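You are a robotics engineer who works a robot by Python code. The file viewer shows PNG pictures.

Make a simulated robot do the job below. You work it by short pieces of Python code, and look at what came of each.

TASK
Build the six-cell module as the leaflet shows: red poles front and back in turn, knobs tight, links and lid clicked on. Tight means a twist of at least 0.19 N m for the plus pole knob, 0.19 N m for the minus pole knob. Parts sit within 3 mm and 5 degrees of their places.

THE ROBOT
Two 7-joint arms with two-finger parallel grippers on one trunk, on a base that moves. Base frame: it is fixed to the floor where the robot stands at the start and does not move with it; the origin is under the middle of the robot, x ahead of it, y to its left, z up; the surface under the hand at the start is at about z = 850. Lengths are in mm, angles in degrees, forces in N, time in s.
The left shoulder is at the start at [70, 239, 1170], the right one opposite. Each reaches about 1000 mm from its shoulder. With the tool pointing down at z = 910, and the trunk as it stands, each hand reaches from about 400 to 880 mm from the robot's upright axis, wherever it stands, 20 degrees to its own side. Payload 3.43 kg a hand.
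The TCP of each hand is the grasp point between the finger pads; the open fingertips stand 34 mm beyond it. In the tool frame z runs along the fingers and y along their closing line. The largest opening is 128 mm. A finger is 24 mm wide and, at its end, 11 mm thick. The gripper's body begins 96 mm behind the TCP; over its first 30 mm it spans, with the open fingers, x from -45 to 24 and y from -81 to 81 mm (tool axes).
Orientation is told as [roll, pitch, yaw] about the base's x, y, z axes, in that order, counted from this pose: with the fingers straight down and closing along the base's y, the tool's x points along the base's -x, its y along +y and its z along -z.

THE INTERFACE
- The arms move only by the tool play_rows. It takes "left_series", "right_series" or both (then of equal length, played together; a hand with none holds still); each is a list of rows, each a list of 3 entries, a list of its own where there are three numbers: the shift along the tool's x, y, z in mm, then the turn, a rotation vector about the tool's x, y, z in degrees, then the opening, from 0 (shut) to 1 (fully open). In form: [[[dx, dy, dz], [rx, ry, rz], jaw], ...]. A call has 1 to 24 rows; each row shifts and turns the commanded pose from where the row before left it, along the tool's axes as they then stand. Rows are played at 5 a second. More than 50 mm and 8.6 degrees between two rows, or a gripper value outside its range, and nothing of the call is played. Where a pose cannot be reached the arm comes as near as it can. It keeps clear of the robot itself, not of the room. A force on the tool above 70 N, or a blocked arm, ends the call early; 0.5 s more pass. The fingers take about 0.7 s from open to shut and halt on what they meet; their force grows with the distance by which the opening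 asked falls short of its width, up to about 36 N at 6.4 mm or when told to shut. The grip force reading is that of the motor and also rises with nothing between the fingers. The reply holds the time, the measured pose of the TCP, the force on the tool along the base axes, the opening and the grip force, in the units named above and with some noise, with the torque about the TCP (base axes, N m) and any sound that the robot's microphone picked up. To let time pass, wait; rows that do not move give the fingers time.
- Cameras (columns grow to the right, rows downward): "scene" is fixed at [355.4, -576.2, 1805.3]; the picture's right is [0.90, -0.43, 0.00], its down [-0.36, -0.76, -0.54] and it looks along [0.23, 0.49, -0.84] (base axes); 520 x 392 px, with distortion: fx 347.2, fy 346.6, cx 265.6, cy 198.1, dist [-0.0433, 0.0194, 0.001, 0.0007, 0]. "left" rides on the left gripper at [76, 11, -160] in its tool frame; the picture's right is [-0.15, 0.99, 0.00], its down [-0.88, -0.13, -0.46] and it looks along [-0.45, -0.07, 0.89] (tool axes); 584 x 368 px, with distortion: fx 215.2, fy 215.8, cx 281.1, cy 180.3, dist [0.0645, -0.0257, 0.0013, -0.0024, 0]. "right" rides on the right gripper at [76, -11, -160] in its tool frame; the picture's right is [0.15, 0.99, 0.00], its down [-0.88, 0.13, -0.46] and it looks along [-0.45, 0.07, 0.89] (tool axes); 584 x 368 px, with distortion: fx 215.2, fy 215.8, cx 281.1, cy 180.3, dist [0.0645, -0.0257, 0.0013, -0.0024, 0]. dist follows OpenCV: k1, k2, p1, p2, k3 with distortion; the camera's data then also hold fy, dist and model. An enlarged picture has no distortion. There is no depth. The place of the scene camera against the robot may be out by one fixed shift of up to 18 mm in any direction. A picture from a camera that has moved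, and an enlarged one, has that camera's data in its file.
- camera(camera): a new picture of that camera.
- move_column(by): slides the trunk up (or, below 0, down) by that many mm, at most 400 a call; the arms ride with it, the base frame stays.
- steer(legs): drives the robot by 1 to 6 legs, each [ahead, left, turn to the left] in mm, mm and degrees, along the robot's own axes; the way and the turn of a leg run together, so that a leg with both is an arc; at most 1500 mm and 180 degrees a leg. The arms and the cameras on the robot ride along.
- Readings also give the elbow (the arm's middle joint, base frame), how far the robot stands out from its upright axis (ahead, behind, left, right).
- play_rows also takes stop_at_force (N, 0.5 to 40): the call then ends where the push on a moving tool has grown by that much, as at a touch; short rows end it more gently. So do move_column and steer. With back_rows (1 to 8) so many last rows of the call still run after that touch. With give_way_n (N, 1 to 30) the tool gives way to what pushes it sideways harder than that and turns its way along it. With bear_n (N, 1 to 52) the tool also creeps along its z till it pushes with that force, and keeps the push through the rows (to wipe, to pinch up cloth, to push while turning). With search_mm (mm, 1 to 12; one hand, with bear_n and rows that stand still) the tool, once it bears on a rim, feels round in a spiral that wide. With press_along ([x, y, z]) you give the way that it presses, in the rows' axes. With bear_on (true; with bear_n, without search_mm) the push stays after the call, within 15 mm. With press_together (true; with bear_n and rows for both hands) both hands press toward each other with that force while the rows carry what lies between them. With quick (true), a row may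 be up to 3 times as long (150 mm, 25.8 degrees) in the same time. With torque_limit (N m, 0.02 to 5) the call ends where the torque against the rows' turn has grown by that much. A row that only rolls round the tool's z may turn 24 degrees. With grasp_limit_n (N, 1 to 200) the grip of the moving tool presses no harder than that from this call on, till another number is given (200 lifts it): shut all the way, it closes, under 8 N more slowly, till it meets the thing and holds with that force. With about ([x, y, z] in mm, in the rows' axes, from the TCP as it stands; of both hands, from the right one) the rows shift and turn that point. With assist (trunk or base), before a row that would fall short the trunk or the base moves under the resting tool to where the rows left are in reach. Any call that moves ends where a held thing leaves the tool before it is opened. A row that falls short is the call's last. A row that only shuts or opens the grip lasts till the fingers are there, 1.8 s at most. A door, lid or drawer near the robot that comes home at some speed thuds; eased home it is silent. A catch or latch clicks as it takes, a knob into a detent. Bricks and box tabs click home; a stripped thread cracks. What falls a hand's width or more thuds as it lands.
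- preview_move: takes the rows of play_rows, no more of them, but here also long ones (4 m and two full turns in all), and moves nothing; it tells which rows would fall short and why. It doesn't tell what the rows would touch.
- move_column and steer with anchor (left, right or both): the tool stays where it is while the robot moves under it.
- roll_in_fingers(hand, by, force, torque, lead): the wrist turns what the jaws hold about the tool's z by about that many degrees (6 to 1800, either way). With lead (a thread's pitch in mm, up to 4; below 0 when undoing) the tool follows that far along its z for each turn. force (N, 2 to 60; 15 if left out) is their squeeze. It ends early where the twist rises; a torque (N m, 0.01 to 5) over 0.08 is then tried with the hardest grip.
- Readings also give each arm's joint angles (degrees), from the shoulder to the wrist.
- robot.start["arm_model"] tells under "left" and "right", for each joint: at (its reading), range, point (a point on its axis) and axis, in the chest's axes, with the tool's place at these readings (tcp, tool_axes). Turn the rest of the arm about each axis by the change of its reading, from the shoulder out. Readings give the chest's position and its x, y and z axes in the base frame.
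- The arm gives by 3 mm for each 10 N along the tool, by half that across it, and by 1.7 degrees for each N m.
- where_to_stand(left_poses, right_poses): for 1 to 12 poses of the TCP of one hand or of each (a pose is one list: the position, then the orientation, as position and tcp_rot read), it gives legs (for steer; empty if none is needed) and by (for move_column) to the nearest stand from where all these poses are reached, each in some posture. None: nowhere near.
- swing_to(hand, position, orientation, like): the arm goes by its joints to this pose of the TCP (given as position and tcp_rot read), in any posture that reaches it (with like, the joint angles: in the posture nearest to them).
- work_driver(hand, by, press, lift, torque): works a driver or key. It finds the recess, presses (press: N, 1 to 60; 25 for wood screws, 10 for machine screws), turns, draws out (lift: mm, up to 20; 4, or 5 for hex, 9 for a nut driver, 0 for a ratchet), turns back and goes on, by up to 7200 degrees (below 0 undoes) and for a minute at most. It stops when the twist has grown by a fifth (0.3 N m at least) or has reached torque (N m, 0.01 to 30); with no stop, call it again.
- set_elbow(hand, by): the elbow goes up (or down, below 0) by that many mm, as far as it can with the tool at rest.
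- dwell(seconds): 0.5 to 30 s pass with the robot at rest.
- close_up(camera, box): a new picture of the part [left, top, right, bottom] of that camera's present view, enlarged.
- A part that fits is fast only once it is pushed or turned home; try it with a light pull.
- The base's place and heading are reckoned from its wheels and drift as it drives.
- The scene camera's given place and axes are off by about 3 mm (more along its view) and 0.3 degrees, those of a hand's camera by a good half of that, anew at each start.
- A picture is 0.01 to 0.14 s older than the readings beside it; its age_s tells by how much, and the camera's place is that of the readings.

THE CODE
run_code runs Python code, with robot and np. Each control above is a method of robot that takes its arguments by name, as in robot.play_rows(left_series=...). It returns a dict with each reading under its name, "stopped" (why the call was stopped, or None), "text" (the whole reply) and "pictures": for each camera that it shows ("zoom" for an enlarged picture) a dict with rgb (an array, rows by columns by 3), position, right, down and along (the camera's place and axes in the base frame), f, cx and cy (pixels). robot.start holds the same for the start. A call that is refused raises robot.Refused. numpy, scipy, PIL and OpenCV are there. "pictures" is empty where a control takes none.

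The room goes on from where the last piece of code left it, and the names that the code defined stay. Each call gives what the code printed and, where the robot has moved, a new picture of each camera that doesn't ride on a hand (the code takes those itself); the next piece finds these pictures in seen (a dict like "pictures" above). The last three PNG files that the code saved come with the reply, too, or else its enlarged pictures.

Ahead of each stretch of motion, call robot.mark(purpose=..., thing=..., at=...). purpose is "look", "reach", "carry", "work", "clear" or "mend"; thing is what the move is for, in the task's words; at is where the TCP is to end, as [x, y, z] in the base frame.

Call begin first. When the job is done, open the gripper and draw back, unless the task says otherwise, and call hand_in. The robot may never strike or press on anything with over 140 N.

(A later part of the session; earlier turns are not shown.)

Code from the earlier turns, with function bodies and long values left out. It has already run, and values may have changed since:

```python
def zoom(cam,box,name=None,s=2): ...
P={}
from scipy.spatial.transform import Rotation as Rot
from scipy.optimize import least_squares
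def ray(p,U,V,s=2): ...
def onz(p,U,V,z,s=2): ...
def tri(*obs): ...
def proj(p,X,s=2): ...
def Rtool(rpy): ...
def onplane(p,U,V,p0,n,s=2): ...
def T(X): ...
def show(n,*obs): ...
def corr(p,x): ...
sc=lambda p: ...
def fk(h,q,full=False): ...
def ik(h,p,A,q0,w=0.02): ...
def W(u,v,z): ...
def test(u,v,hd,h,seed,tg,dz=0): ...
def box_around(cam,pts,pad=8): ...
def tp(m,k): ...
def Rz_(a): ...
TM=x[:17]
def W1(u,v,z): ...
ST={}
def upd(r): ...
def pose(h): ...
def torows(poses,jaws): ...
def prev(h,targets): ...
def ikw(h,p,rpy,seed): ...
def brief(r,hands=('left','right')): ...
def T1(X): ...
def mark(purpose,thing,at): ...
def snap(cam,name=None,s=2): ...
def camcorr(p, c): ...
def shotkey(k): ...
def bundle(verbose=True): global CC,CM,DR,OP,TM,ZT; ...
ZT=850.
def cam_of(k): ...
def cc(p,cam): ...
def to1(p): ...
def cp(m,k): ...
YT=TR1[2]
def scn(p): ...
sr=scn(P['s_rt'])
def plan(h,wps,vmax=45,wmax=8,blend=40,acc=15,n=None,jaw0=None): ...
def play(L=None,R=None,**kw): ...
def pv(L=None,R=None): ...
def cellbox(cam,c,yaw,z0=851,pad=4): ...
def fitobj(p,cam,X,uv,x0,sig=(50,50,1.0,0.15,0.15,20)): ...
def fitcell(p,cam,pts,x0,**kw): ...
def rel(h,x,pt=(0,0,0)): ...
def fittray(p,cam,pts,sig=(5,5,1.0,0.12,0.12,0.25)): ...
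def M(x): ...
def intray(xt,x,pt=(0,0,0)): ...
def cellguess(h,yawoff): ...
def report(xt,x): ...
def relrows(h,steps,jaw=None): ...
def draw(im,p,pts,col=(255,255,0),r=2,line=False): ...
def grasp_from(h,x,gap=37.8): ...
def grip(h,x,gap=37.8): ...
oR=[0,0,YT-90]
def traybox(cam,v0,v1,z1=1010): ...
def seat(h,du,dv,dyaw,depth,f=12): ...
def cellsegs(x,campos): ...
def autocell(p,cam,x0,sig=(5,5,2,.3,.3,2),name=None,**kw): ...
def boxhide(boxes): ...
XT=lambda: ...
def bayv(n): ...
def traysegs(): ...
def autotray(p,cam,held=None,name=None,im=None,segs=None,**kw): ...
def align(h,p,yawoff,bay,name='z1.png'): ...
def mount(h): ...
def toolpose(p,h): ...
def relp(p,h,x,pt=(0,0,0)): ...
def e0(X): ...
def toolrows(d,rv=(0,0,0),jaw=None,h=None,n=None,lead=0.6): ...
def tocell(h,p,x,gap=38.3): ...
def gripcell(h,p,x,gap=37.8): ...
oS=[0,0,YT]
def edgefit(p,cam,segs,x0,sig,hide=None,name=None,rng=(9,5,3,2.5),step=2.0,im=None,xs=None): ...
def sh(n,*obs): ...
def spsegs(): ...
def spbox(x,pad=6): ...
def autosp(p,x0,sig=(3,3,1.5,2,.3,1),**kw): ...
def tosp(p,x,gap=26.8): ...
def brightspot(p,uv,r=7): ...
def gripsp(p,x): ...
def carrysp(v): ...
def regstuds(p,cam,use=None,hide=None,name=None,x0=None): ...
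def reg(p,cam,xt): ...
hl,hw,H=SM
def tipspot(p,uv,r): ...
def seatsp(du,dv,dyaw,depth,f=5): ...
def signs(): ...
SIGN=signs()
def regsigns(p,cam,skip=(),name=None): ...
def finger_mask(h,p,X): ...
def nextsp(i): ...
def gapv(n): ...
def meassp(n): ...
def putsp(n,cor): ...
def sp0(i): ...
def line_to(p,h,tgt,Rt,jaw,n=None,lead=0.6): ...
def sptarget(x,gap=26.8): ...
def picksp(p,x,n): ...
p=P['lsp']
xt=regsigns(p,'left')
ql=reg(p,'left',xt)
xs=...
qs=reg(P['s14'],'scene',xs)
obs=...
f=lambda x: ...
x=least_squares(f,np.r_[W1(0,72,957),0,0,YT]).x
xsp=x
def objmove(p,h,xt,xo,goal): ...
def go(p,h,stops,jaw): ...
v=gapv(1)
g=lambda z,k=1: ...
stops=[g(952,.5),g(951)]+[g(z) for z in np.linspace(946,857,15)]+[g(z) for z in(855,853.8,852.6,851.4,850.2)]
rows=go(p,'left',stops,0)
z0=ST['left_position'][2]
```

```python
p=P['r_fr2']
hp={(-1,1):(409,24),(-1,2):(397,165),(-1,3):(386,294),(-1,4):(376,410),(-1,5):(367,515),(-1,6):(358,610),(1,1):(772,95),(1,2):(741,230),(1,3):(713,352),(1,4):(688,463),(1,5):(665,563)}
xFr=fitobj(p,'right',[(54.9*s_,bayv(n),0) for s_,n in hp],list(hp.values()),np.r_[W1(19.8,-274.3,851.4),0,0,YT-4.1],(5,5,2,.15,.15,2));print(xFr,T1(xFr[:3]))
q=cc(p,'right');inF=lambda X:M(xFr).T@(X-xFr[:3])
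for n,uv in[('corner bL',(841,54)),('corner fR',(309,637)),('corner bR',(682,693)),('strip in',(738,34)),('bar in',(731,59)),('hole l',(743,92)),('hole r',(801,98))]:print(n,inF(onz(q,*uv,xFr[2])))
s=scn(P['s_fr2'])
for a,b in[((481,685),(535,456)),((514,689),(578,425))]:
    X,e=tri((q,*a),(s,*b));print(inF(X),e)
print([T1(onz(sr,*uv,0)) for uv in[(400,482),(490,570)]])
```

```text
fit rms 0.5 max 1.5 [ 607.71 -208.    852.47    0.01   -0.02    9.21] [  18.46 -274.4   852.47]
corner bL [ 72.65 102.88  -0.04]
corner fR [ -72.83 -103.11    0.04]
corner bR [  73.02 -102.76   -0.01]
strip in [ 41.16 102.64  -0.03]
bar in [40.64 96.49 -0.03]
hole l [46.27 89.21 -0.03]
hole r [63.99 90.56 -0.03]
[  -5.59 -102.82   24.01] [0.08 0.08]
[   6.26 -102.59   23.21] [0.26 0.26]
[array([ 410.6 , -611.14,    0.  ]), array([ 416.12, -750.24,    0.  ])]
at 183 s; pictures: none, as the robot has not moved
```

```python
mark('clear','spacer',pose('left')[0]+[0,0,60])
play(L=[[[0,0,0],[0,0,0],14/128]])
p,R=pose('left');o3=[0,13,YT+99.3]
Lr,Q=plan('left',[(p+[0,0,70],oS,14),(W1(205,232,1045),[0,11,YT+88],66),(W1(222,228,1010),o3,68)],blend=[25,25],acc=15)
print(np.array([np.r_[T1(q[:3]),q[3:6]] for q in Q]))
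gFr=xFr[:3]+[0,0,23.5+27+2];oF=[0,0,xFr[5]-90]
Rr,Q=plan('right',[(gFr+[0,0,60],oF,30),(gFr,oF,28)],vmax=24,acc=7,blend=[30])
pv(Lr,Rr);mark('reach','frame',gFr)
play(Lr,Rr)
def frsegs():
    S_=[]
    for s_ in(-1,1):
        S_+=[((72.8*s_,-103,0),(72.8*s_,103,0)),((41.1*s_,-96,0),(41.1*s_,96,0))]
        for n in range(1,7):
            a=np.linspace(0,2*np.pi,17);c=np.c_[54.9*s_+8.85*np.cos(a),bayv(n)+8.85*np.sin(a),0*a];S_+=list(zip(c[:-1],c[1:]))
    return S_
def autofr(p,x0,sig=(3,3,2,.3,.3,1),**kw): return edgefit(p,'right',frsegs(),x0,sig,step=3,**kw)
pF=snap('right');pF=zoom('right',box_around('right',[xFr[:3]+M(xFr)@[a,b,0] for a in(-75,75) for b in(-60,105)],2))
xFr=autofr(pF,xFr,name='z1.png',rng=(10,6,3,2));print(xFr,relp(pF,'right',xFr,(0,0,23.5)))
P['l_l3']=snap('left','z2.png')
```

```text
t 183.8 stopped: None
  left uvz [-32.25  71.25 983.4 ] rot [-0.4, -2.5, 13.7] F [0.5, 0.0, 0.7] M [-0.03, -0.02, -0.02] w 14.0 g 0.0 q [114.1, 25.7, -108.8, 129.0, -80.4, 70.7, -81.1]
  | left joints allow a turn about the tool's z of: [90.0, -280.0]
[[ -32.25   71.25  983.4    -0.4    -2.5    13.7 ]
 [ -32.25   71.25  998.12   -0.32   -1.97   13.65]
 [ -32.25   71.25 1027.56   -0.15   -0.92   13.56]
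 [ -16.31   82.05 1052.46   -0.      0.73   19.4 ]
 [   4.68   96.27 1052.09    0.      1.71   27.18]
 [  25.69  110.5  1051.35    0.      2.69   34.97]
 [  46.69  124.73 1050.61    0.      3.66   42.76]
 [  67.69  138.96 1049.86    0.      4.63   50.55]
 [  88.69  153.19 1049.12    0.      5.61   58.34]
 [ 109.69  167.42 1048.37    0.      6.58   66.13]
 [ 130.69  181.65 1047.63    0.      7.55   73.92]
 [ 151.69  195.88 1046.89    0.      8.53   81.71]
 [ 172.69  210.11 1046.14    0.      9.5    89.5 ]
 [ 193.24  223.51 1044.27    0.     10.49   97.29]
 [ 209.79  229.68 1032.5     0.     11.66  105.05]
 [ 218.12  228.91 1017.98    0.     12.54  110.21]
 [ 222.    228.   1010.      0.     13.    112.78]]
left 16 rows: every row is in reach
right 10 rows: every row is in reach
t 188.3 stopped: None
  left uvz [ 222.54  228.06 1010.6 ] rot [0.2, 13.1, 112.6] F [0.1, -0.3, -0.4] M [0.05, 0.0, 0.0] w 66.5 g 0.1 q [112.4, 36.7, -117.7, 82.6, -61.0, 69.4, -43.6]
  right uvz [  17.7  -273.71  904.5 ] rot [-0.2, 0.0, -80.6] F [-0.6, -0.5, -0.1] M [-0.01, -0.01, 0.02] w 29.1 g 0.1 q [92.5, 55.2, -98.4, 124.2, -92.5, 83.8, -17.0]
  | left joints allow a turn about the tool's z of: [130.0, -230.0]
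  | right joints allow a turn about the tool's z of: [190.0, -150.0]
   edges 295, med 0.26 px, in 98% [ 609.05 -207.96  851.23   -0.09    0.01    9.1 ] [ 0.65  1.54 27.52]
at 188 s; pictures: scene, z1.png, z2.png
```

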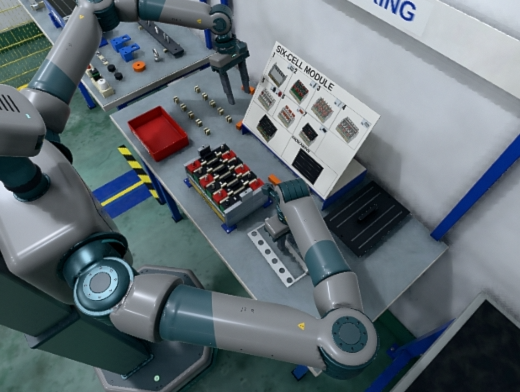

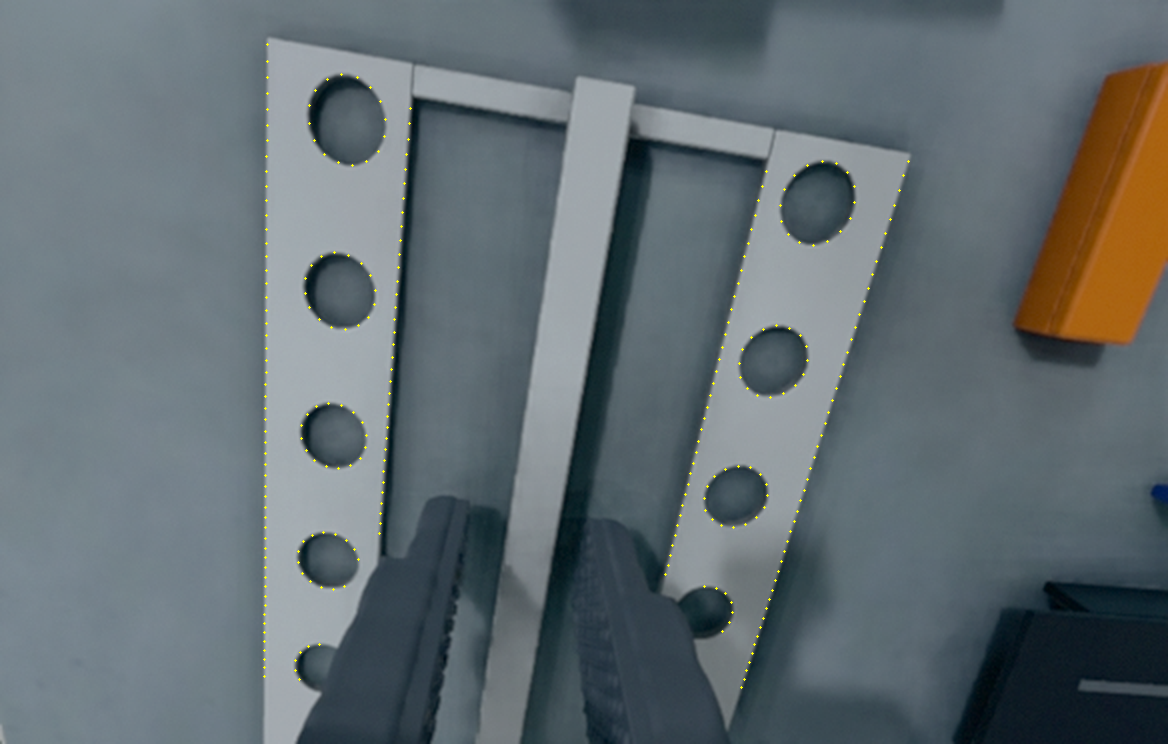

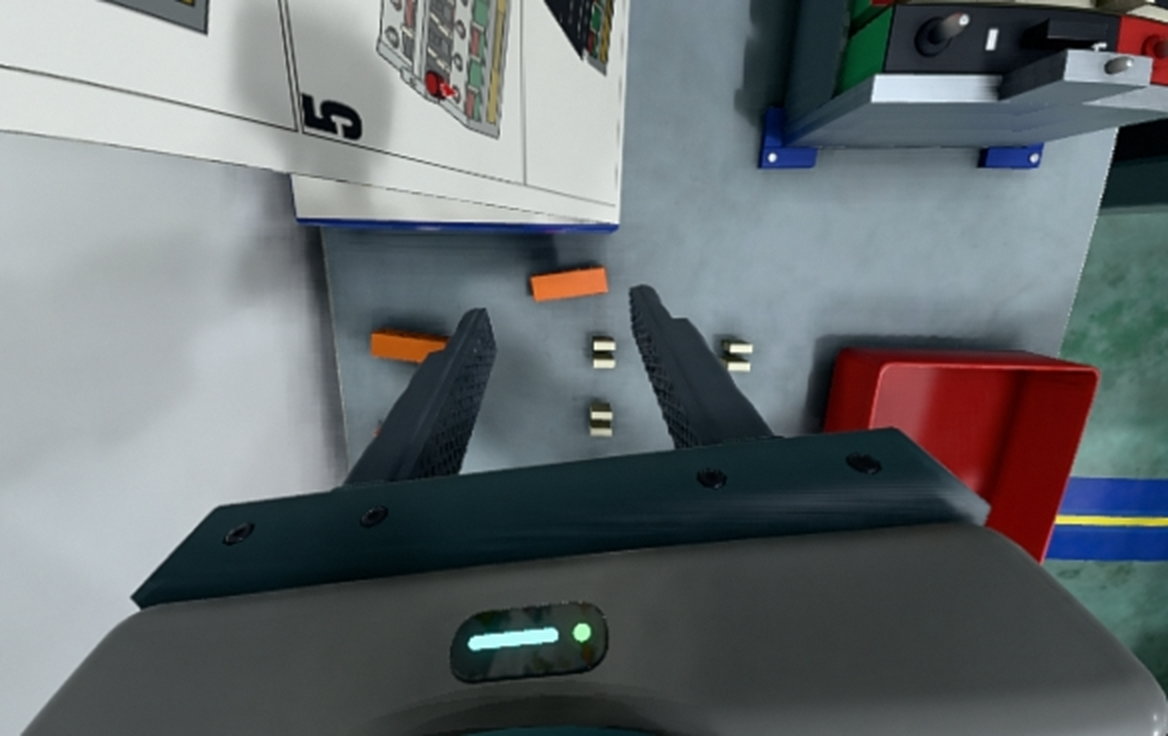

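```python
d=relp(pF,'right',xFr,(0,0,23.5))-[0,.1,27.5];mark('reach','frame',pose('right')[0])
play(R=[[[float(a) for a in d],[0,0,0],20/128],[[0,0,0],[0,0,0],0]])
p,R=pose('right');o0=ST['right_tcp_rot']
Rr,Q=plan('right',[(p+[0,0,156],o0,0),(W1(0,0,1060),oR,0),(W1(0,0,1042),oR,0)],vmax=36,acc=9,blend=[50,14])
print(np.array([T1(q[:3]) for q in Q]).round().tolist());pv(R=Rr)
mark('carry','frame',W1(0,0,998));play(R=Rr)
P['r_f3']=zoom('right',box_around('right',[W1(u,v,z) for u in(-80,80) for v in(-40,120) for z in(940,995)],2),'z1.png')
P['s_f3']=sc(zoom('scene',box_around('scene',[W1(u,v,z) for u in(-80,80) for v in(-120,120) for z in(920,1000)],2),'z2.png'))
```

```text
t 189.0 stopped: None
  right uvz [  20.13 -274.7   905.3 ] rot [-0.2, 0.0, -80.6] F [-0.5, -0.4, -0.3] M [-0.1, 0.12, 0.02] w 11.3 g 35.8 q [92.5, 55.1, -98.4, 123.9, -92.4, 83.8, -17.2]
  | right joints allow a turn about the tool's z of: [190.0, -150.0]
[[20.0, -275.0, 905.0], [20.0, -275.0, 914.0], [20.0, -275.0, 932.0], [20.0, -275.0, 958.0], [20.0, -275.0, 994.0], [20.0, -273.0, 1029.0], [18.0, -252.0, 1056.0], [16.0, -217.0, 1061.0], [13.0, -182.0, 1061.0], [11.0, -146.0, 1061.0], [8.0, -111.0, 1061.0], [6.0, -76.0, 1060.0], [3.0, -40.0, 1060.0], [1.0, -14.0, 1060.0], [0.0, -1.0, 1051.0], [0.0, 0.0, 1042.0]]
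right 15 rows: every row is in reach
t 192.6 stopped: None
  right uvz [  -1.17    2.3  1042.2 ] rot [0.5, -0.2, -76.7] F [0.1, -0.2, -1.6] M [0.05, 0.01, 0.02] w 11.3 g 36.3 q [105.8, 17.2, -91.0, 114.0, -75.5, 87.4, 6.3]
  | right joints allow a turn about the tool's z of: [210.0, -180.0]
at 193 s; pictures: scene, z1.png, z2.png
```

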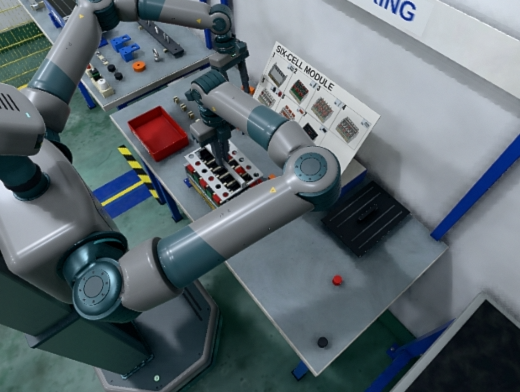

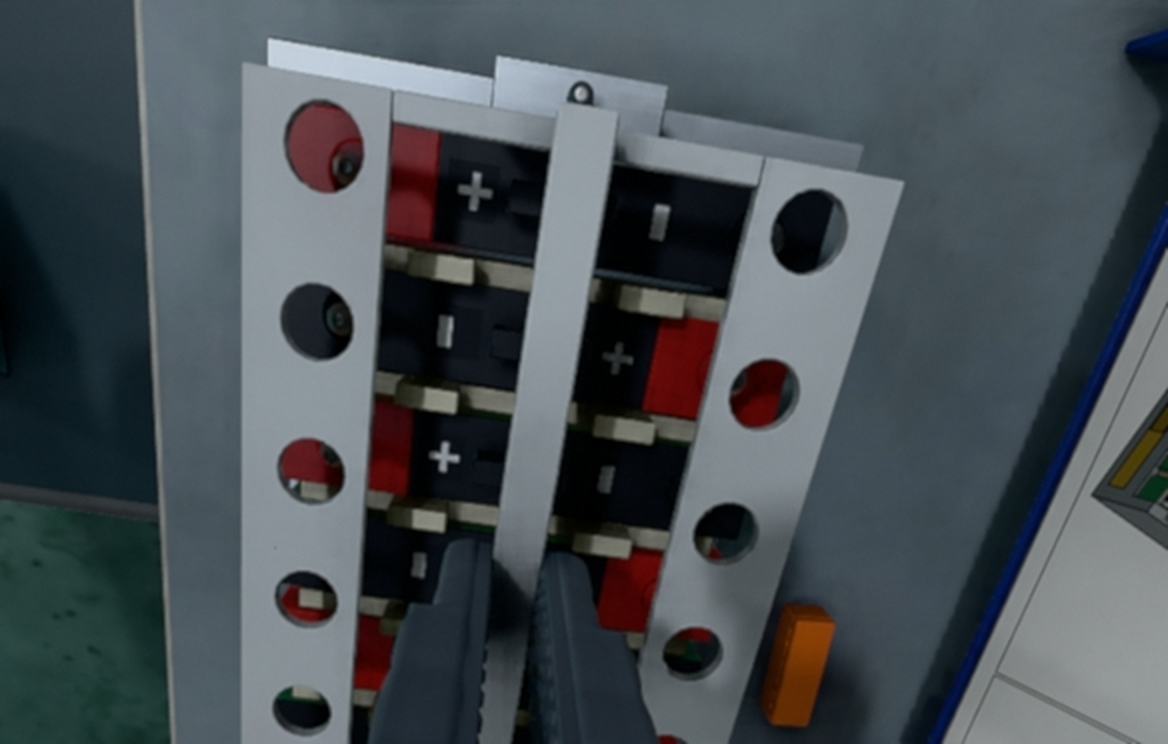

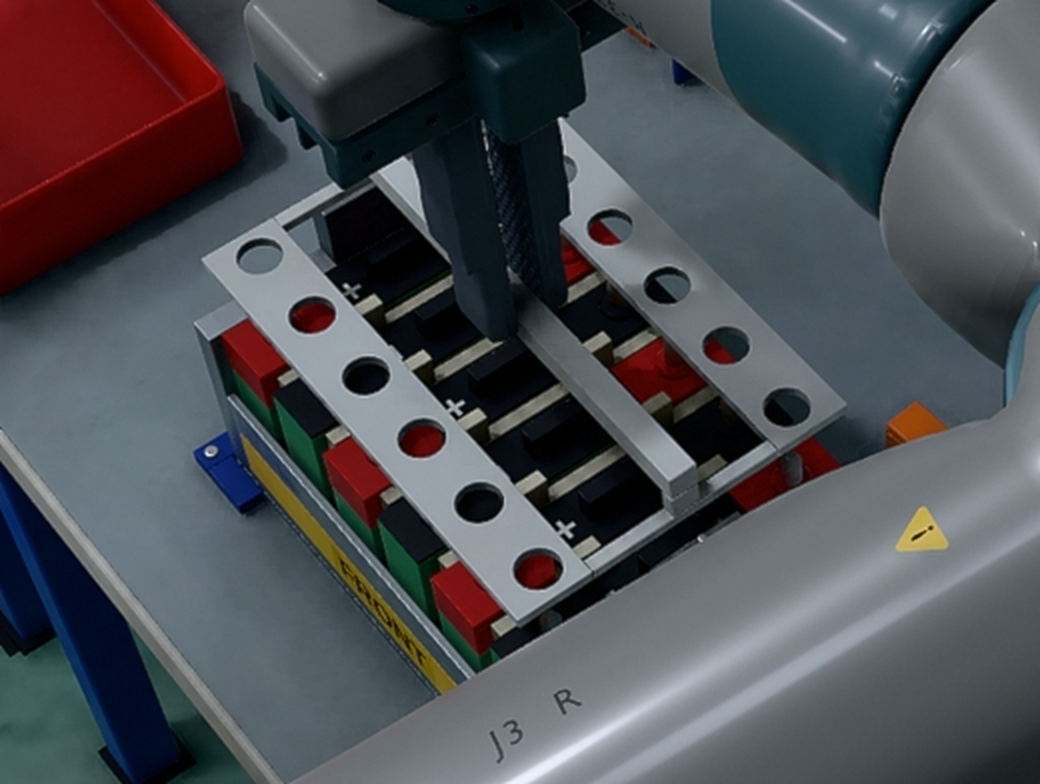

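```python
p=P['r_f3']
Xs=[SIGN[n] for n in['1+','1-','2-','2+','3+','3-','4-']]+[tp(TM,n) for n in['w L f o','w L b o','b L f o','b L b o','p L']]
uv=[(475,191),(660,222),(445,331),(618,358),(444,457),(606,479),(419,565),(268,39),(863,146),(497,56),(668,86),(581,93)]
xt=fitobj(p,'right',Xs,uv,XT(),(5,5,2,.15,.15,.4));print(T1(xt[:3]),xt[3:])
t,R=toolpose(p,'right');xg=np.r_[t+R@[0,0,51],0,0,YT]
xf=autofr(p,xg,sig=(3,3,2,.7,.7,1),name='z1.png',rng=(8,5,3,2))
print('\n',intray(xt,xf),Rot.from_matrix(M(xt).T@M(xf)).as_euler('xyz',degrees=True),[intray(xt,xf,(0,b,0)) for b in(103,-103)])
qr=reg(p,'right',xt)
xs=fitobj(P['s_f3'],'scene',[SIGN[n] for n in['1+','3+','5+']]+[tp(TM,'s L f'),tp(TM,'w L f o')],[(350,291),(456,407),(566,530),(211,451),(194,321)],XT(),(2,2,.7,.05,.05,.1));print(T1(xs[:3]),xs[3:])
qs=reg(P['s_f3'],'scene',xs)
obs=[(qs,(-54.9,bayv(n+1),0),u_) for n,u_ in enumerate([(259,256),(312,315),(365,376),(421,438),(479,502),(537,569)])]+[(qs,(54.9,bayv(n+3),0),u_) for n,u_ in enumerate([(610,227),(667,285),(726,345),(786,407)])]
obs+=[(qr,(-54.9,bayv(n+1),0),u_) for n,u_ in enumerate([(324,146),(317,321),(311,470),(306,599),(301,709)])]+[(qr,(54.9,bayv(n+1),0),u_) for n,u_ in enumerate([(809,231),(764,394),(726,533),(692,653)])]
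f=lambda x:np.concatenate([proj(q,M(x)@np.array(X)+x[:3])[0]-uv for q,X,uv in obs])
x=least_squares(f,np.r_[W1(0,0,990),0,0,YT]).x;print(f(x).round(1),T1(x[:3]),x[3:]);xfr2=x
```

```text
fit rms 0.8 max 1.6 [ -0.4    0.52 853.05] [-0.04 -0.02 13.59]
   edges 297, med 0.28 px, in 91% 
 [  0.02   1.39 137.56] [-0.02 -0.43 -0.35] [array([  0.65, 104.39, 137.52]), array([  -0.62, -101.61,  137.6 ])]
   fit rms 1.0 max 1.3 [  0.09  -0.94 851.1 ] [ 0.02  0.01 13.48]
[ 0.6  0.  -0.1 -0.   0.7 -0.3  0.1  0.2 -0.7  0.7  0.2  0.1  0.   0.1  0.1  0.3 -0.1  0.2  0.4 -0.   0.  -1.1  0.  -0.2  0.1  0.1 -0.  -0.4  0.5  1.2 -0.2 -0.7 -0.1
 -0.3 -0.5  0.3  0.3  0.9] [ -0.3    1.8  988.75] [-0.32 -1.09 13.1 ]
at 193 s; pictures: z1.png
```

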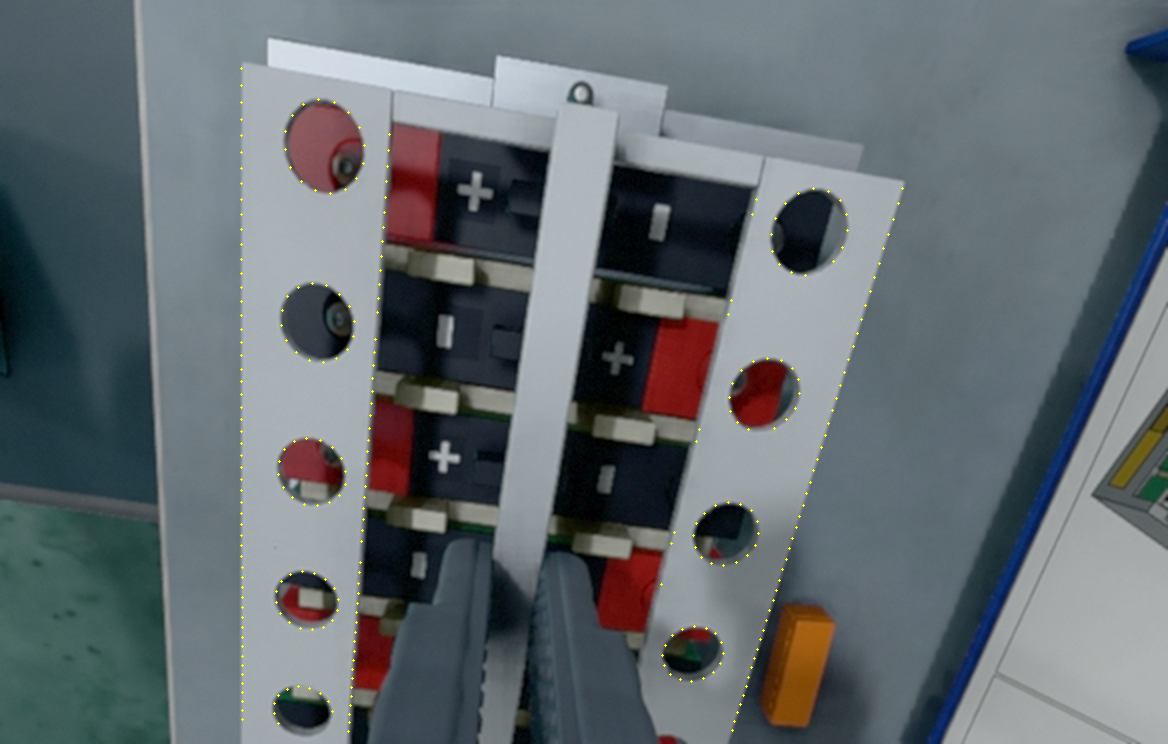

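```python
xo=np.r_[W1(-0.15,1.55,988.7),-0.2,-0.7,YT-0.36]
g=lambda z,k=1:objmove(p,'right',xt,xo,np.r_[(xo[:2]*(1-k)+W1(0,0.15,z)[:2]*k),z,xo[3:]*(1-k)+np.array([0,0,YT])*k])
stops=[g(986.5,.5),g(984)]+[g(z) for z in(981,978,975,972,968,963,958,954,951,949,947.7,946.4,945.1,943.8)]
z0=ST['right_position'][2];mark('carry','frame',W1(0,0,999))
play(R=go(p,'right',stops,0),stop_at_force=5);print(z0-ST['right_position'][2])
P['r_f4']=zoom('right',box_around('right',[W1(u,v,z) for u in(-80,80) for v in(-60,120) for z in(940,975)],2),'z1.png')
P['s_f4']=sc(zoom('scene',box_around('scene',[W1(u,v,z) for u in(-80,80) for v in(-120,120) for z in(920,980)],2),'z2.png'))
```

```text
t 196.5 stopped: stopped in row 16 (right hand): the force on the tool changed by as much as was asked; the commanded pose now lies on the row's line, as far along as the tool got
  right uvz [   0.04    0.47 1000.9 ] rot [-0.2, 0.1, -76.3] F [-1.5, -0.2, 0.6] M [-0.09, -0.03, -0.09] w 11.3 g 36.1 q [101.9, 17.5, -93.2, 114.9, -79.5, 85.5, 6.3]
  | right joints allow a turn about the tool's z of: [170.0, -180.0]
  | stopped in row 16 (right hand): the force on the tool changed by as much as was asked; the commanded pose now lies on the row's line, as far along as the tool got
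41.30000000000007
at 196 s; pictures: scene, z1.png, z2.png
```

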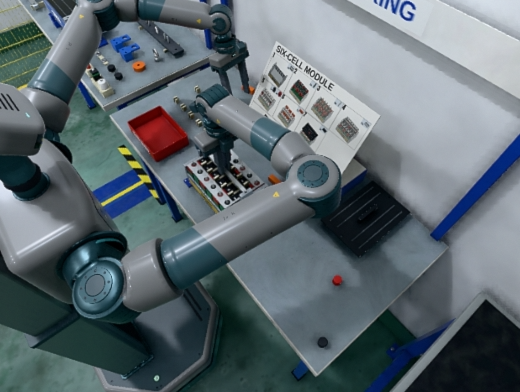

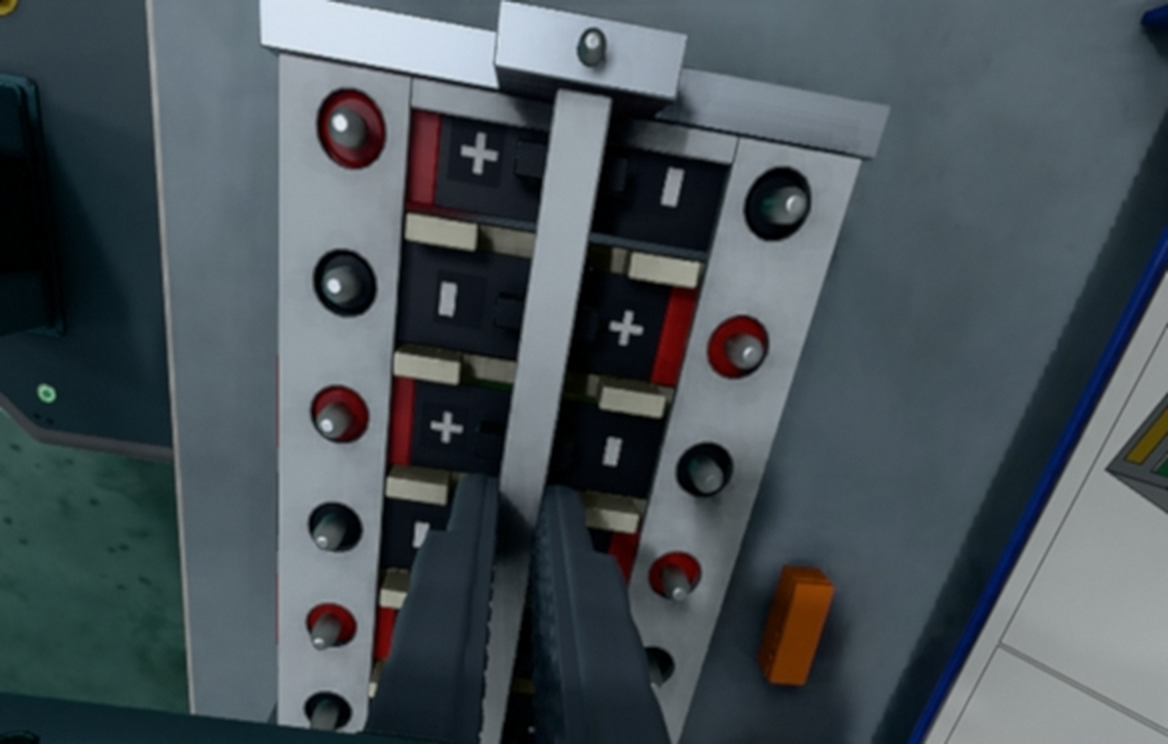

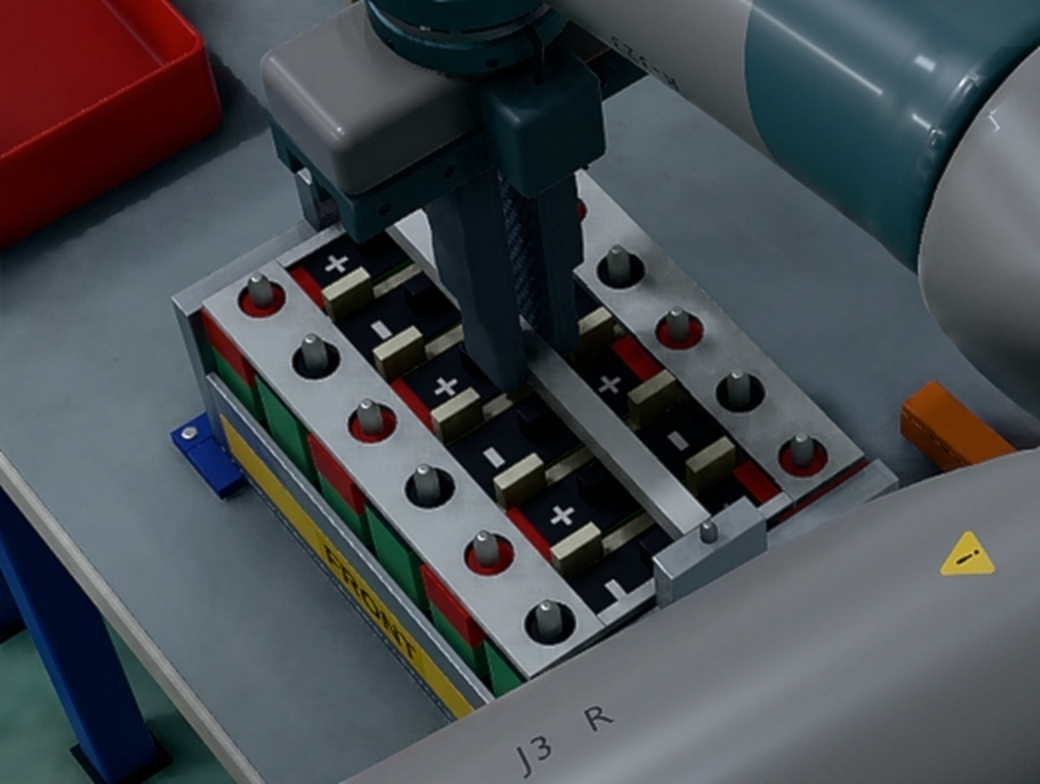

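```python
p=P['r_f4']
Xs=[SIGN[n] for n in['1+','1-','2-','2+','3+','3-']]+[tp(TM,n) for n in['w L f i','w L b o','w L b i','b L f i','b L b o','b L b i','p L']]
uv=[(479,153),(672,187),(447,299),(626,328),(446,427),(611,451),(260,45),(890,106),(873,157),(497,65),(687,36),(675,101),(594,38)]
xt=fitobj(p,'right',Xs,uv,XT(),(5,5,2,.15,.15,.4));print(T1(xt[:3]),xt[3:])
t,R=toolpose(p,'right');xf=autofr(p,np.r_[t+R@[0,0,51],0,0,YT],sig=(3,3,2,.5,.5,1),rng=(8,5,3,2))
print('\n',intray(xt,xf)+[0,0,ZT],Rot.from_matrix(M(xt).T@M(xf)).as_euler('xyz',degrees=True),relp(p,'right',xf,(0,0,23.5)))
for h,ob in[('right',[('r_tray2',(765,262),1),('r_D',(1083,224),-1)]),('left',[('l_B',(780,259),-1),('l_sp',(795,349),1)])]:
    rs=[]
    for k,uv,sg in ob:
        t,R=toolpose(P[k],h);o,d=ray(cc(P[k],h),*uv);rs.append((R.T@(o-t),R.T@d,sg))
    def f(x): return np.concatenate([np.cross(np.array([x[0],x[1]+64*sg,x[2]])-o,d) for o,d,sg in rs])
    s_=least_squares(f,[12,0,34]);print(h,s_.x,np.abs(s_.fun).max())
```

```text
fit rms 1.2 max 3.8 [  0.15   0.39 850.64] [ 0.03  0.06 13.42]
   edges 336, med 0.48 px, in 93% 
 [  0.47   0.1  948.09] [-0.13 -0.05  0.03] [ 0.81  0.02 27.31]
right [12.63  0.23 31.74] 0.13039785472785326
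left [11.62 -0.94 33.9 ] 0.3301761612599634
at 196 s; pictures: none, as the robot has not moved
```

```python
TIP={'left':36.7,'right':34.6}
mark('clear','frame',pose('right')[0]+[0,0,50])
play(R=[[[0,0,0.5],[0,0,0],0],[[0,0,0],[0,0,0],21/128]])
p,R=pose('right');oK=[0,0,YT-10]
Rr,Q=plan('right',[(p+[0,0,55],oR,22),(W1(22,-160,1045),[0,0,YT-62],34),(W1(60,-435,985),[0,0,YT-14],38),(W1(62,-446.6,945),oK,38)],blend=[22,60,25],acc=14)
print(np.array([np.r_[T1(q[:3]),q[5]] for q in Q]).round().tolist());pv(R=Rr)
mark('reach','plus pole knob',W1(62,-446.6,895));play(R=Rr)
def knobbox(c,pad=16): return box_around('right',[np.array(c)+[a,b,z] for a in(-13,13) for b in(-13,13) for z in(-20,0)],pad)
P['r_k1']=zoom('right',knobbox(W1(62,-446.6,867)),'z1.png')
P['s_f5']=sc(zoom('scene',box_around('scene',[W1(u,v,z) for u in(-80,80) for v in(-120,120) for z in(920,980)],2),'z2.png'))
```

```text
t 197.9 stopped: None
  right uvz [   2.21   -1.18 1000.4 ] rot [-0.3, 0.1, -76.3] F [-0.8, 0.0, -0.7] M [0.02, 0.01, 0.02] w 21.4 g 0.1 q [101.9, 17.6, -93.2, 114.9, -79.5, 85.5, 6.2]
  | right joints allow a turn about the tool's z of: [170.0, -180.0]
[[2.0, -1.0, 1000.0, -76.0], [2.0, -1.0, 1014.0, -76.0], [2.0, -2.0, 1042.0, -76.0], [7.0, -39.0, 1053.0, -70.0], [12.0, -83.0, 1050.0, -62.0], [18.0, -128.0, 1047.0, -54.0], [24.0, -172.0, 1041.0, -46.0], [30.0, -216.0, 1033.0, -39.0], [36.0, -259.0, 1023.0, -31.0], [42.0, -303.0, 1014.0, -24.0], [48.0, -346.0, 1004.0, -16.0], [54.0, -390.0, 995.0, -8.0], [59.0, -429.0, 982.0, -1.0], [61.0, -443.0, 958.0, 2.0], [62.0, -447.0, 945.0, 3.0]]
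right 14 rows: every row is in reach
t 202.0 stopped: None
  right uvz [  60.3  -445.99  942.6 ] rot [0.2, 0.0, 3.2] F [-0.2, -1.3, -0.4] M [0.03, 0.02, -0.02] w 37.3 g 0.1 q [91.4, 69.5, -90.5, 108.2, -89.3, 90.3, -131.2]
  | right joints allow a turn about the tool's z of: [300.0, -40.0]
at 202 s; pictures: scene, z1.png, z2.png
```

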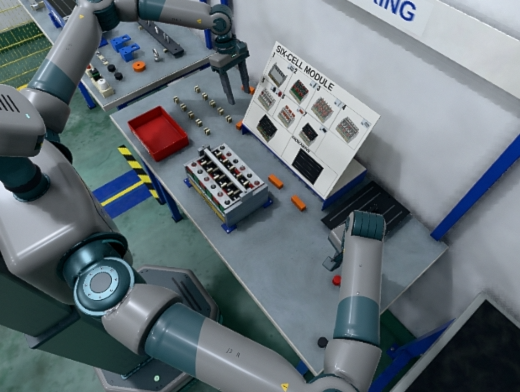

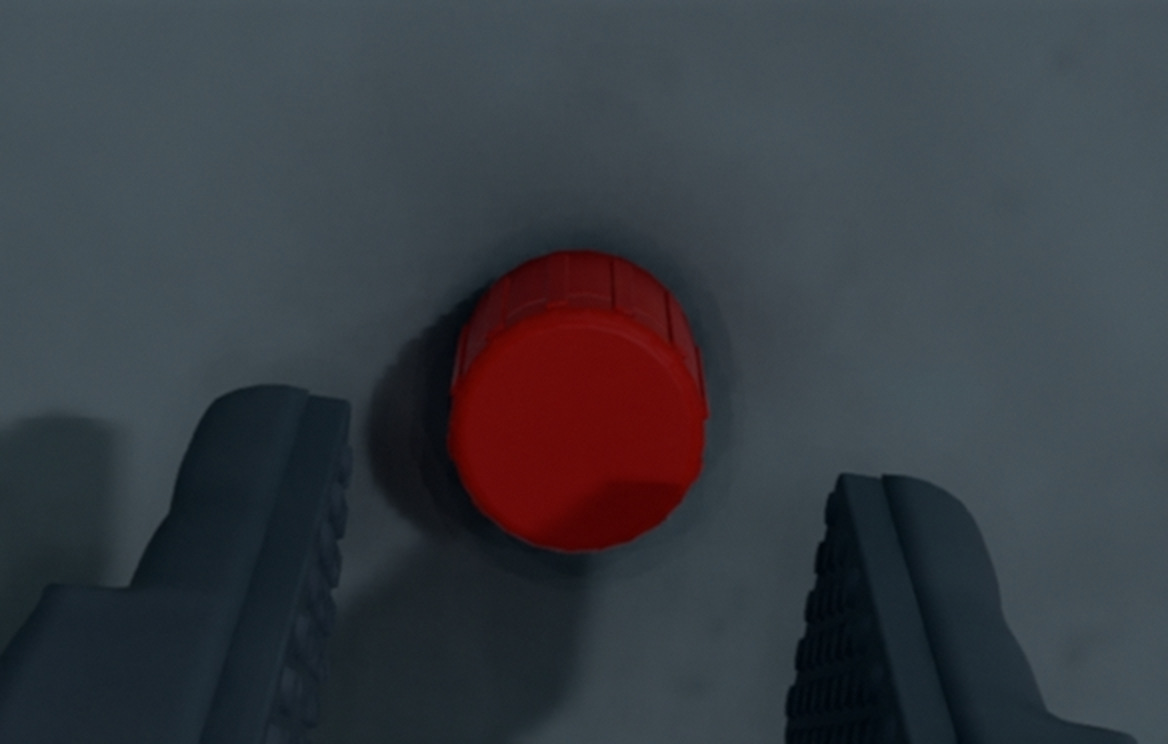

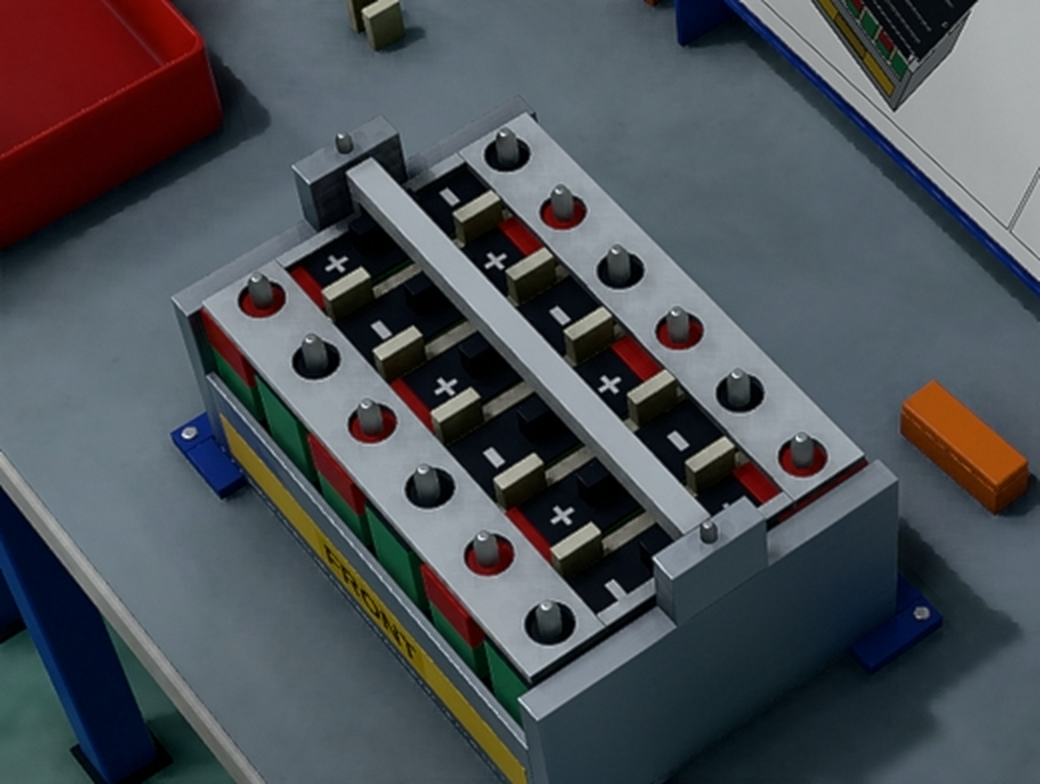

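```python
q=cc(P['r_k1'],'right')
top=[(449,432),(460,375),(500,329),(575,308),(640,322),(688,368),(706,420),(693,482),(650,529),(577,551),(510,534),(465,486)]
bot=[(490,286),(530,260),(585,251),(630,262),(672,296)]
def circ(q,pts,z):
    X=np.array([onz(q,*uv,z) for uv in pts]);s_=least_squares(lambda x:np.linalg.norm(X[:,:2]-x[:2],axis=1)-x[2],np.r_[X[:,:2].mean(0),11]);return s_.x,np.abs(s_.fun).max()
for z in(864,866,868,870,872):
    c,e=circ(q,top,z);print(z,T1([c[0],c[1],z]),c[2],e,'bottom edge radius at z=848,850:',[np.mean([np.linalg.norm(onz(q,*uv,zb)[:2]-c[:2]) for uv in bot]).round(2) for zb in(846,848,850)])
X,e=tri((q,577,425),(cc(P['r_E'],'right'),839,355),(scn(P['s_fr']),766,534));print(T1(X),e)
# tab height from two views
p=P['r_f4'];qr=reg(p,'right',xt)
xs=fitobj(P['s_f5'],'scene',[SIGN[n] for n in['1+','3+','5+','2+','4+','1-','3-','5-','2-','4-']]+[tp(TM,'s L f'),tp(TM,'s R b'),tp(TM,'p L'),tp(TM,'p R')],[(336,264),(446,387),(562,516),(496,261),(609,384),(450,197),(561,315),(678,440),(380,329),(493,457),(189,433),(922,613),(342,135),(710,524)],XT(),(2,2,.7,.05,.05,.1));qs=reg(P['s_f5'],'scene',xs)
for n,a,b in[('tab1',(408,213),(323,288)),('tab1b',(477,224),(362,267)),('tab2',(396,350),(373,349)),('stud1',(340,124),(259,277)),('stud2',(334,285),(313,338)),('hole1',(351,129),(261,298)),('hole2',(345,283),(316,359))]:
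    X,e=tri((qr,*a),(qs,*b));print(n,T1(X),e)
```

```text
864 [  64.48 -446.98  864.  ] 12.23273433153615 0.20687361303205876 bottom edge radius at z=848,850: [np.float64(12.65), np.float64(13.08), np.float64(13.52)]
866 [  63.81 -446.96  866.  ] 12.130142088998307 0.20513862675278283 bottom edge radius at z=848,850: [np.float64(12.09), np.float64(12.51), np.float64(12.94)]
868 [  63.14 -446.93  868.  ] 12.027549846460689 0.20340364045474857 bottom edge radius at z=848,850: [np.float64(11.54), np.float64(11.95), np.float64(12.37)]
870 [  62.47 -446.9   870.  ] 11.924957603922737 0.201668654174874 bottom edge radius at z=848,850: [np.float64(11.01), np.float64(11.41), np.float64(11.82)]
872 [  61.8  -446.88  872.  ] 11.822365361384927 0.1999336678876098 bottom edge radius at z=848,850: [np.float64(10.48), np.float64(10.87), np.float64(11.27)]
[  62.02 -446.72  868.08] [0.48 0.05 0.52]
   fit rms 0.7 max 1.3 tab1 [-37.44  73.6  957.36] [0.29 0.29]
tab1b [-20.37  73.86 955.85] [0.11 0.11]
tab2 [-38.28  40.18 955.84] [0.14 0.14]
stud1 [-53.96  89.51 961.28] [0.42 0.42]
stud2 [-54.06  54.36 960.85] [0.52 0.52]
hole1 [-54.52  90.08 948.84] [0.16 0.16]
hole2 [-54.36  54.31 948.76] [0.02 0.02]
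at 202 s; pictures: none, as the robot has not moved
```

```python
c,e=circ(q,top,868.3);K=np.r_[c[:2],868.3]
t,R=toolpose(P['r_k1'],'right');d=R.T@(K-t)-[0.4,0.15,26.1+1.0];print(d)
mark('reach','plus pole knob',t+R@d)
play(R=toolrows(d,(0,0,0),34,n=6))
def knobsegs(r=12.0,h=20.):
    a=np.linspace(0,2*np.pi,41);c=np.c_[r*np.cos(a),r*np.sin(a),0*a];S_=list(zip(c[:-1],c[1:]))
    return S_
def toolbox(h,pts,pad=6):
    p=snap(h);t,R=toolpose(p,h);return box_around(h,[t+R@np.array(a,float) for a in pts],pad)
P['r_k2']=zoom('right',toolbox('right',[(a,b,z) for a in(-14,14) for b in(-22,22) for z in(24,48)]),'z1.png')
```

```text
[-0.88  0.32 45.76]
t 203.6 stopped: None
  right uvz [  61.71 -446.53  897.4 ] rot [0.3, 0.1, 3.7] F [0.2, 0.5, 0.9] M [-0.04, -0.01, 0.02] w 34.1 g 0.0 q [86.8, 69.1, -91.8, 107.6, -92.5, 85.5, -131.8]
  | right joints allow a turn about the tool's z of: [300.0, -40.0]
at 204 s; pictures: scene, z1.png
```

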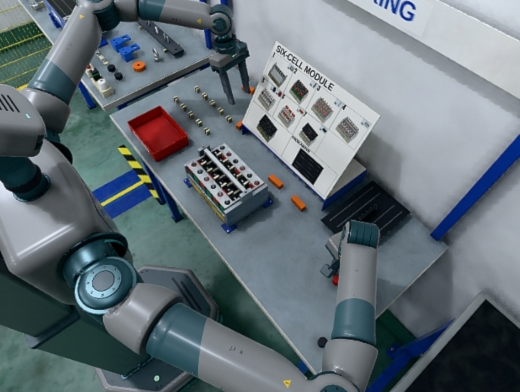

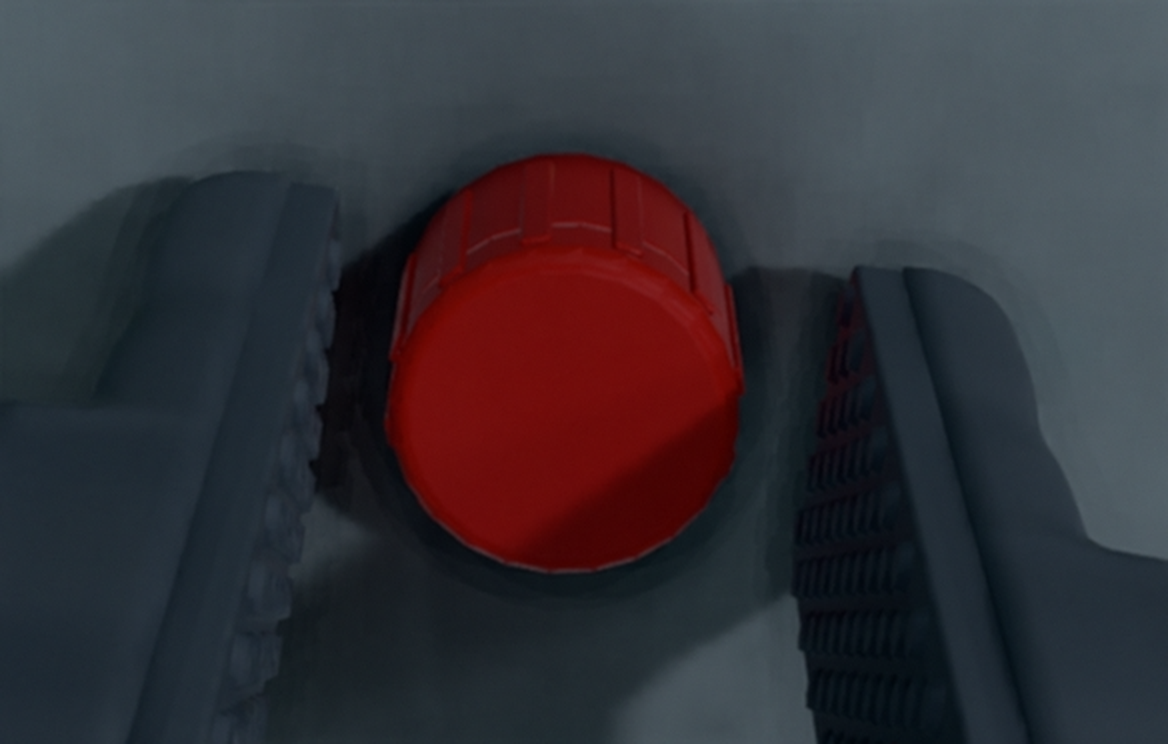

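```python
def knobfit(p,top,bot,z0=27,h=19.5):
    q=cc(p,'right');t,R=toolpose(p,'right')
    def on(uv,z):
        o,d=ray(q,*uv);o=R.T@(o-t);d=R.T@d;return (o+d*(z-o[2])/d[2])[:2]
    def f(x): return np.r_[[np.linalg.norm(on(uv,x[2])-x[:2])-12.05 for uv in top],[np.linalg.norm(on(uv,x[2]+h)-x[:2])-12.05 for uv in bot]]/0.15,(x[2]-z0)/1.5
    s_=least_squares(lambda x:np.r_[f(x)[0],f(x)[1]],[0,0,z0]);print('res',np.abs(f(s_.x)[0]).max()*.15);return s_.x
top=[(386,420),(400,345),(450,283),(550,246),(630,257),(705,310),(741,395),(730,470),(680,533),(565,572),(470,545),(410,487)];bot=[(455,194),(500,166),(560,153),(630,168),(690,212)]
k=knobfit(P['r_k2'],top,bot);print(k)
q2=cc(P['r_k2'],'right');X,e=tri((q2,563,405),(q,577,425),(cc(P['r_E'],'right'),839,355),(scn(P['s_fr']),766,534));t,R=toolpose(P['r_k2'],'right');print(T1(X),e,R.T@(X-t))
```

```text
res 0.16807549908834576
[ 1.   -0.37 27.24]
[  61.97 -446.99  867.55] [0.98 0.66 0.22 0.6 ] [ 0.38  0.5  29.08]
at 204 s; pictures: none, as the robot has not moved
```

```python
mark('reach','plus pole knob',pose('right')[0])
play(R=[[[0.3,-0.3,1.7],[0,0,0],30/128],[[0,0,0],[0,0,0],0]])
p,R=pose('right');oK2=[0,0,YT+85]
Rr,Q=plan('right',[(p+[-15,35,150],[0,0,12],0),(W1(-54.5,89.8,1050),oK2,0),(W1(-54.5,89.8,1018),oK2,0)],vmax=44,acc=12,blend=[80,22])
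print(np.array([np.r_[T1(q[:3]),q[5]] for q in Q]).round().tolist());pv(R=Rr)
```

```text
t 204.3 stopped: None
  right uvz [  61.8  -445.32  896.6 ] rot [0.3, 0.1, 3.2] F [0.6, 0.3, 3.3] M [-0.05, -0.03, 0.02] w 22.8 g 36.0 q [86.7, 69.2, -91.8, 107.7, -92.6, 85.4, -131.3]
  | right joints allow a turn about the tool's z of: [300.0, -40.0]
[[62.0, -445.0, 897.0, 3.0], [61.0, -442.0, 908.0, 4.0], [60.0, -437.0, 931.0, 5.0], [59.0, -428.0, 966.0, 7.0], [56.0, -412.0, 1006.0, 11.0], [49.0, -381.0, 1035.0, 16.0], [40.0, -340.0, 1047.0, 24.0], [31.0, -298.0, 1047.0, 31.0], [22.0, -255.0, 1048.0, 39.0], [12.0, -212.0, 1048.0, 46.0], [3.0, -170.0, 1048.0, 53.0], [-7.0, -127.0, 1049.0, 61.0], [-16.0, -85.0, 1049.0, 68.0], [-25.0, -42.0, 1049.0, 76.0], [-35.0, 1.0, 1049.0, 83.0], [-44.0, 43.0, 1050.0, 90.0], [-52.0, 78.0, 1048.0, 96.0], [-54.0, 90.0, 1030.0, 98.0], [-55.0, 90.0, 1018.0, 98.0]]
right 18 rows: every row is in reach
at 204 s; pictures: scene
```

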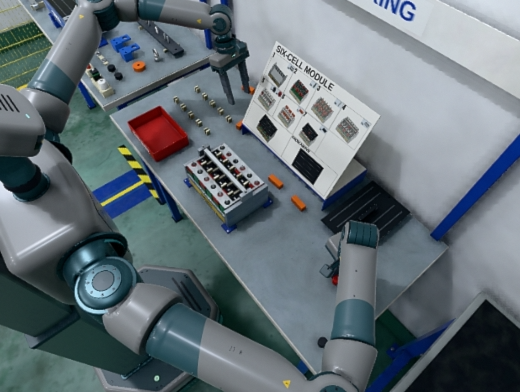

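```python
mark('carry','plus pole knob',W1(-54.5,89.8,1000));play(R=Rr)
P['r_k3']=zoom('right',box_around('right',[W1(u,v,z) for u in(-85,60) for v in(-20,120) for z in(944,990)],2),'z1.png')
P['r_k4']=zoom('right',toolbox('right',[(a,b,z) for a in(-14,14) for b in(-22,22) for z in(24,75)]),'z2.png')
P['s_k4']=sc(zoom('scene',box_around('scene',[W1(u,v,z) for u in(-80,-30) for v in(50,120) for z in(940,1000)],2),'z3.png'))
```

```text
t 209.2 stopped: None
  right uvz [ -57.68   89.99 1015.  ] rot [0.0, 0.0, 98.7] F [-0.3, 0.6, -0.1] M [-0.01, -0.02, 0.0] w 22.4 g 35.7 q [97.0, 4.2, -84.1, 113.3, -81.2, 93.0, -155.7]
  | right joints allow a turn about the tool's z of: [360.0, -10.0]
at 209 s; pictures: scene, z1.png, z2.png, z3.png
```

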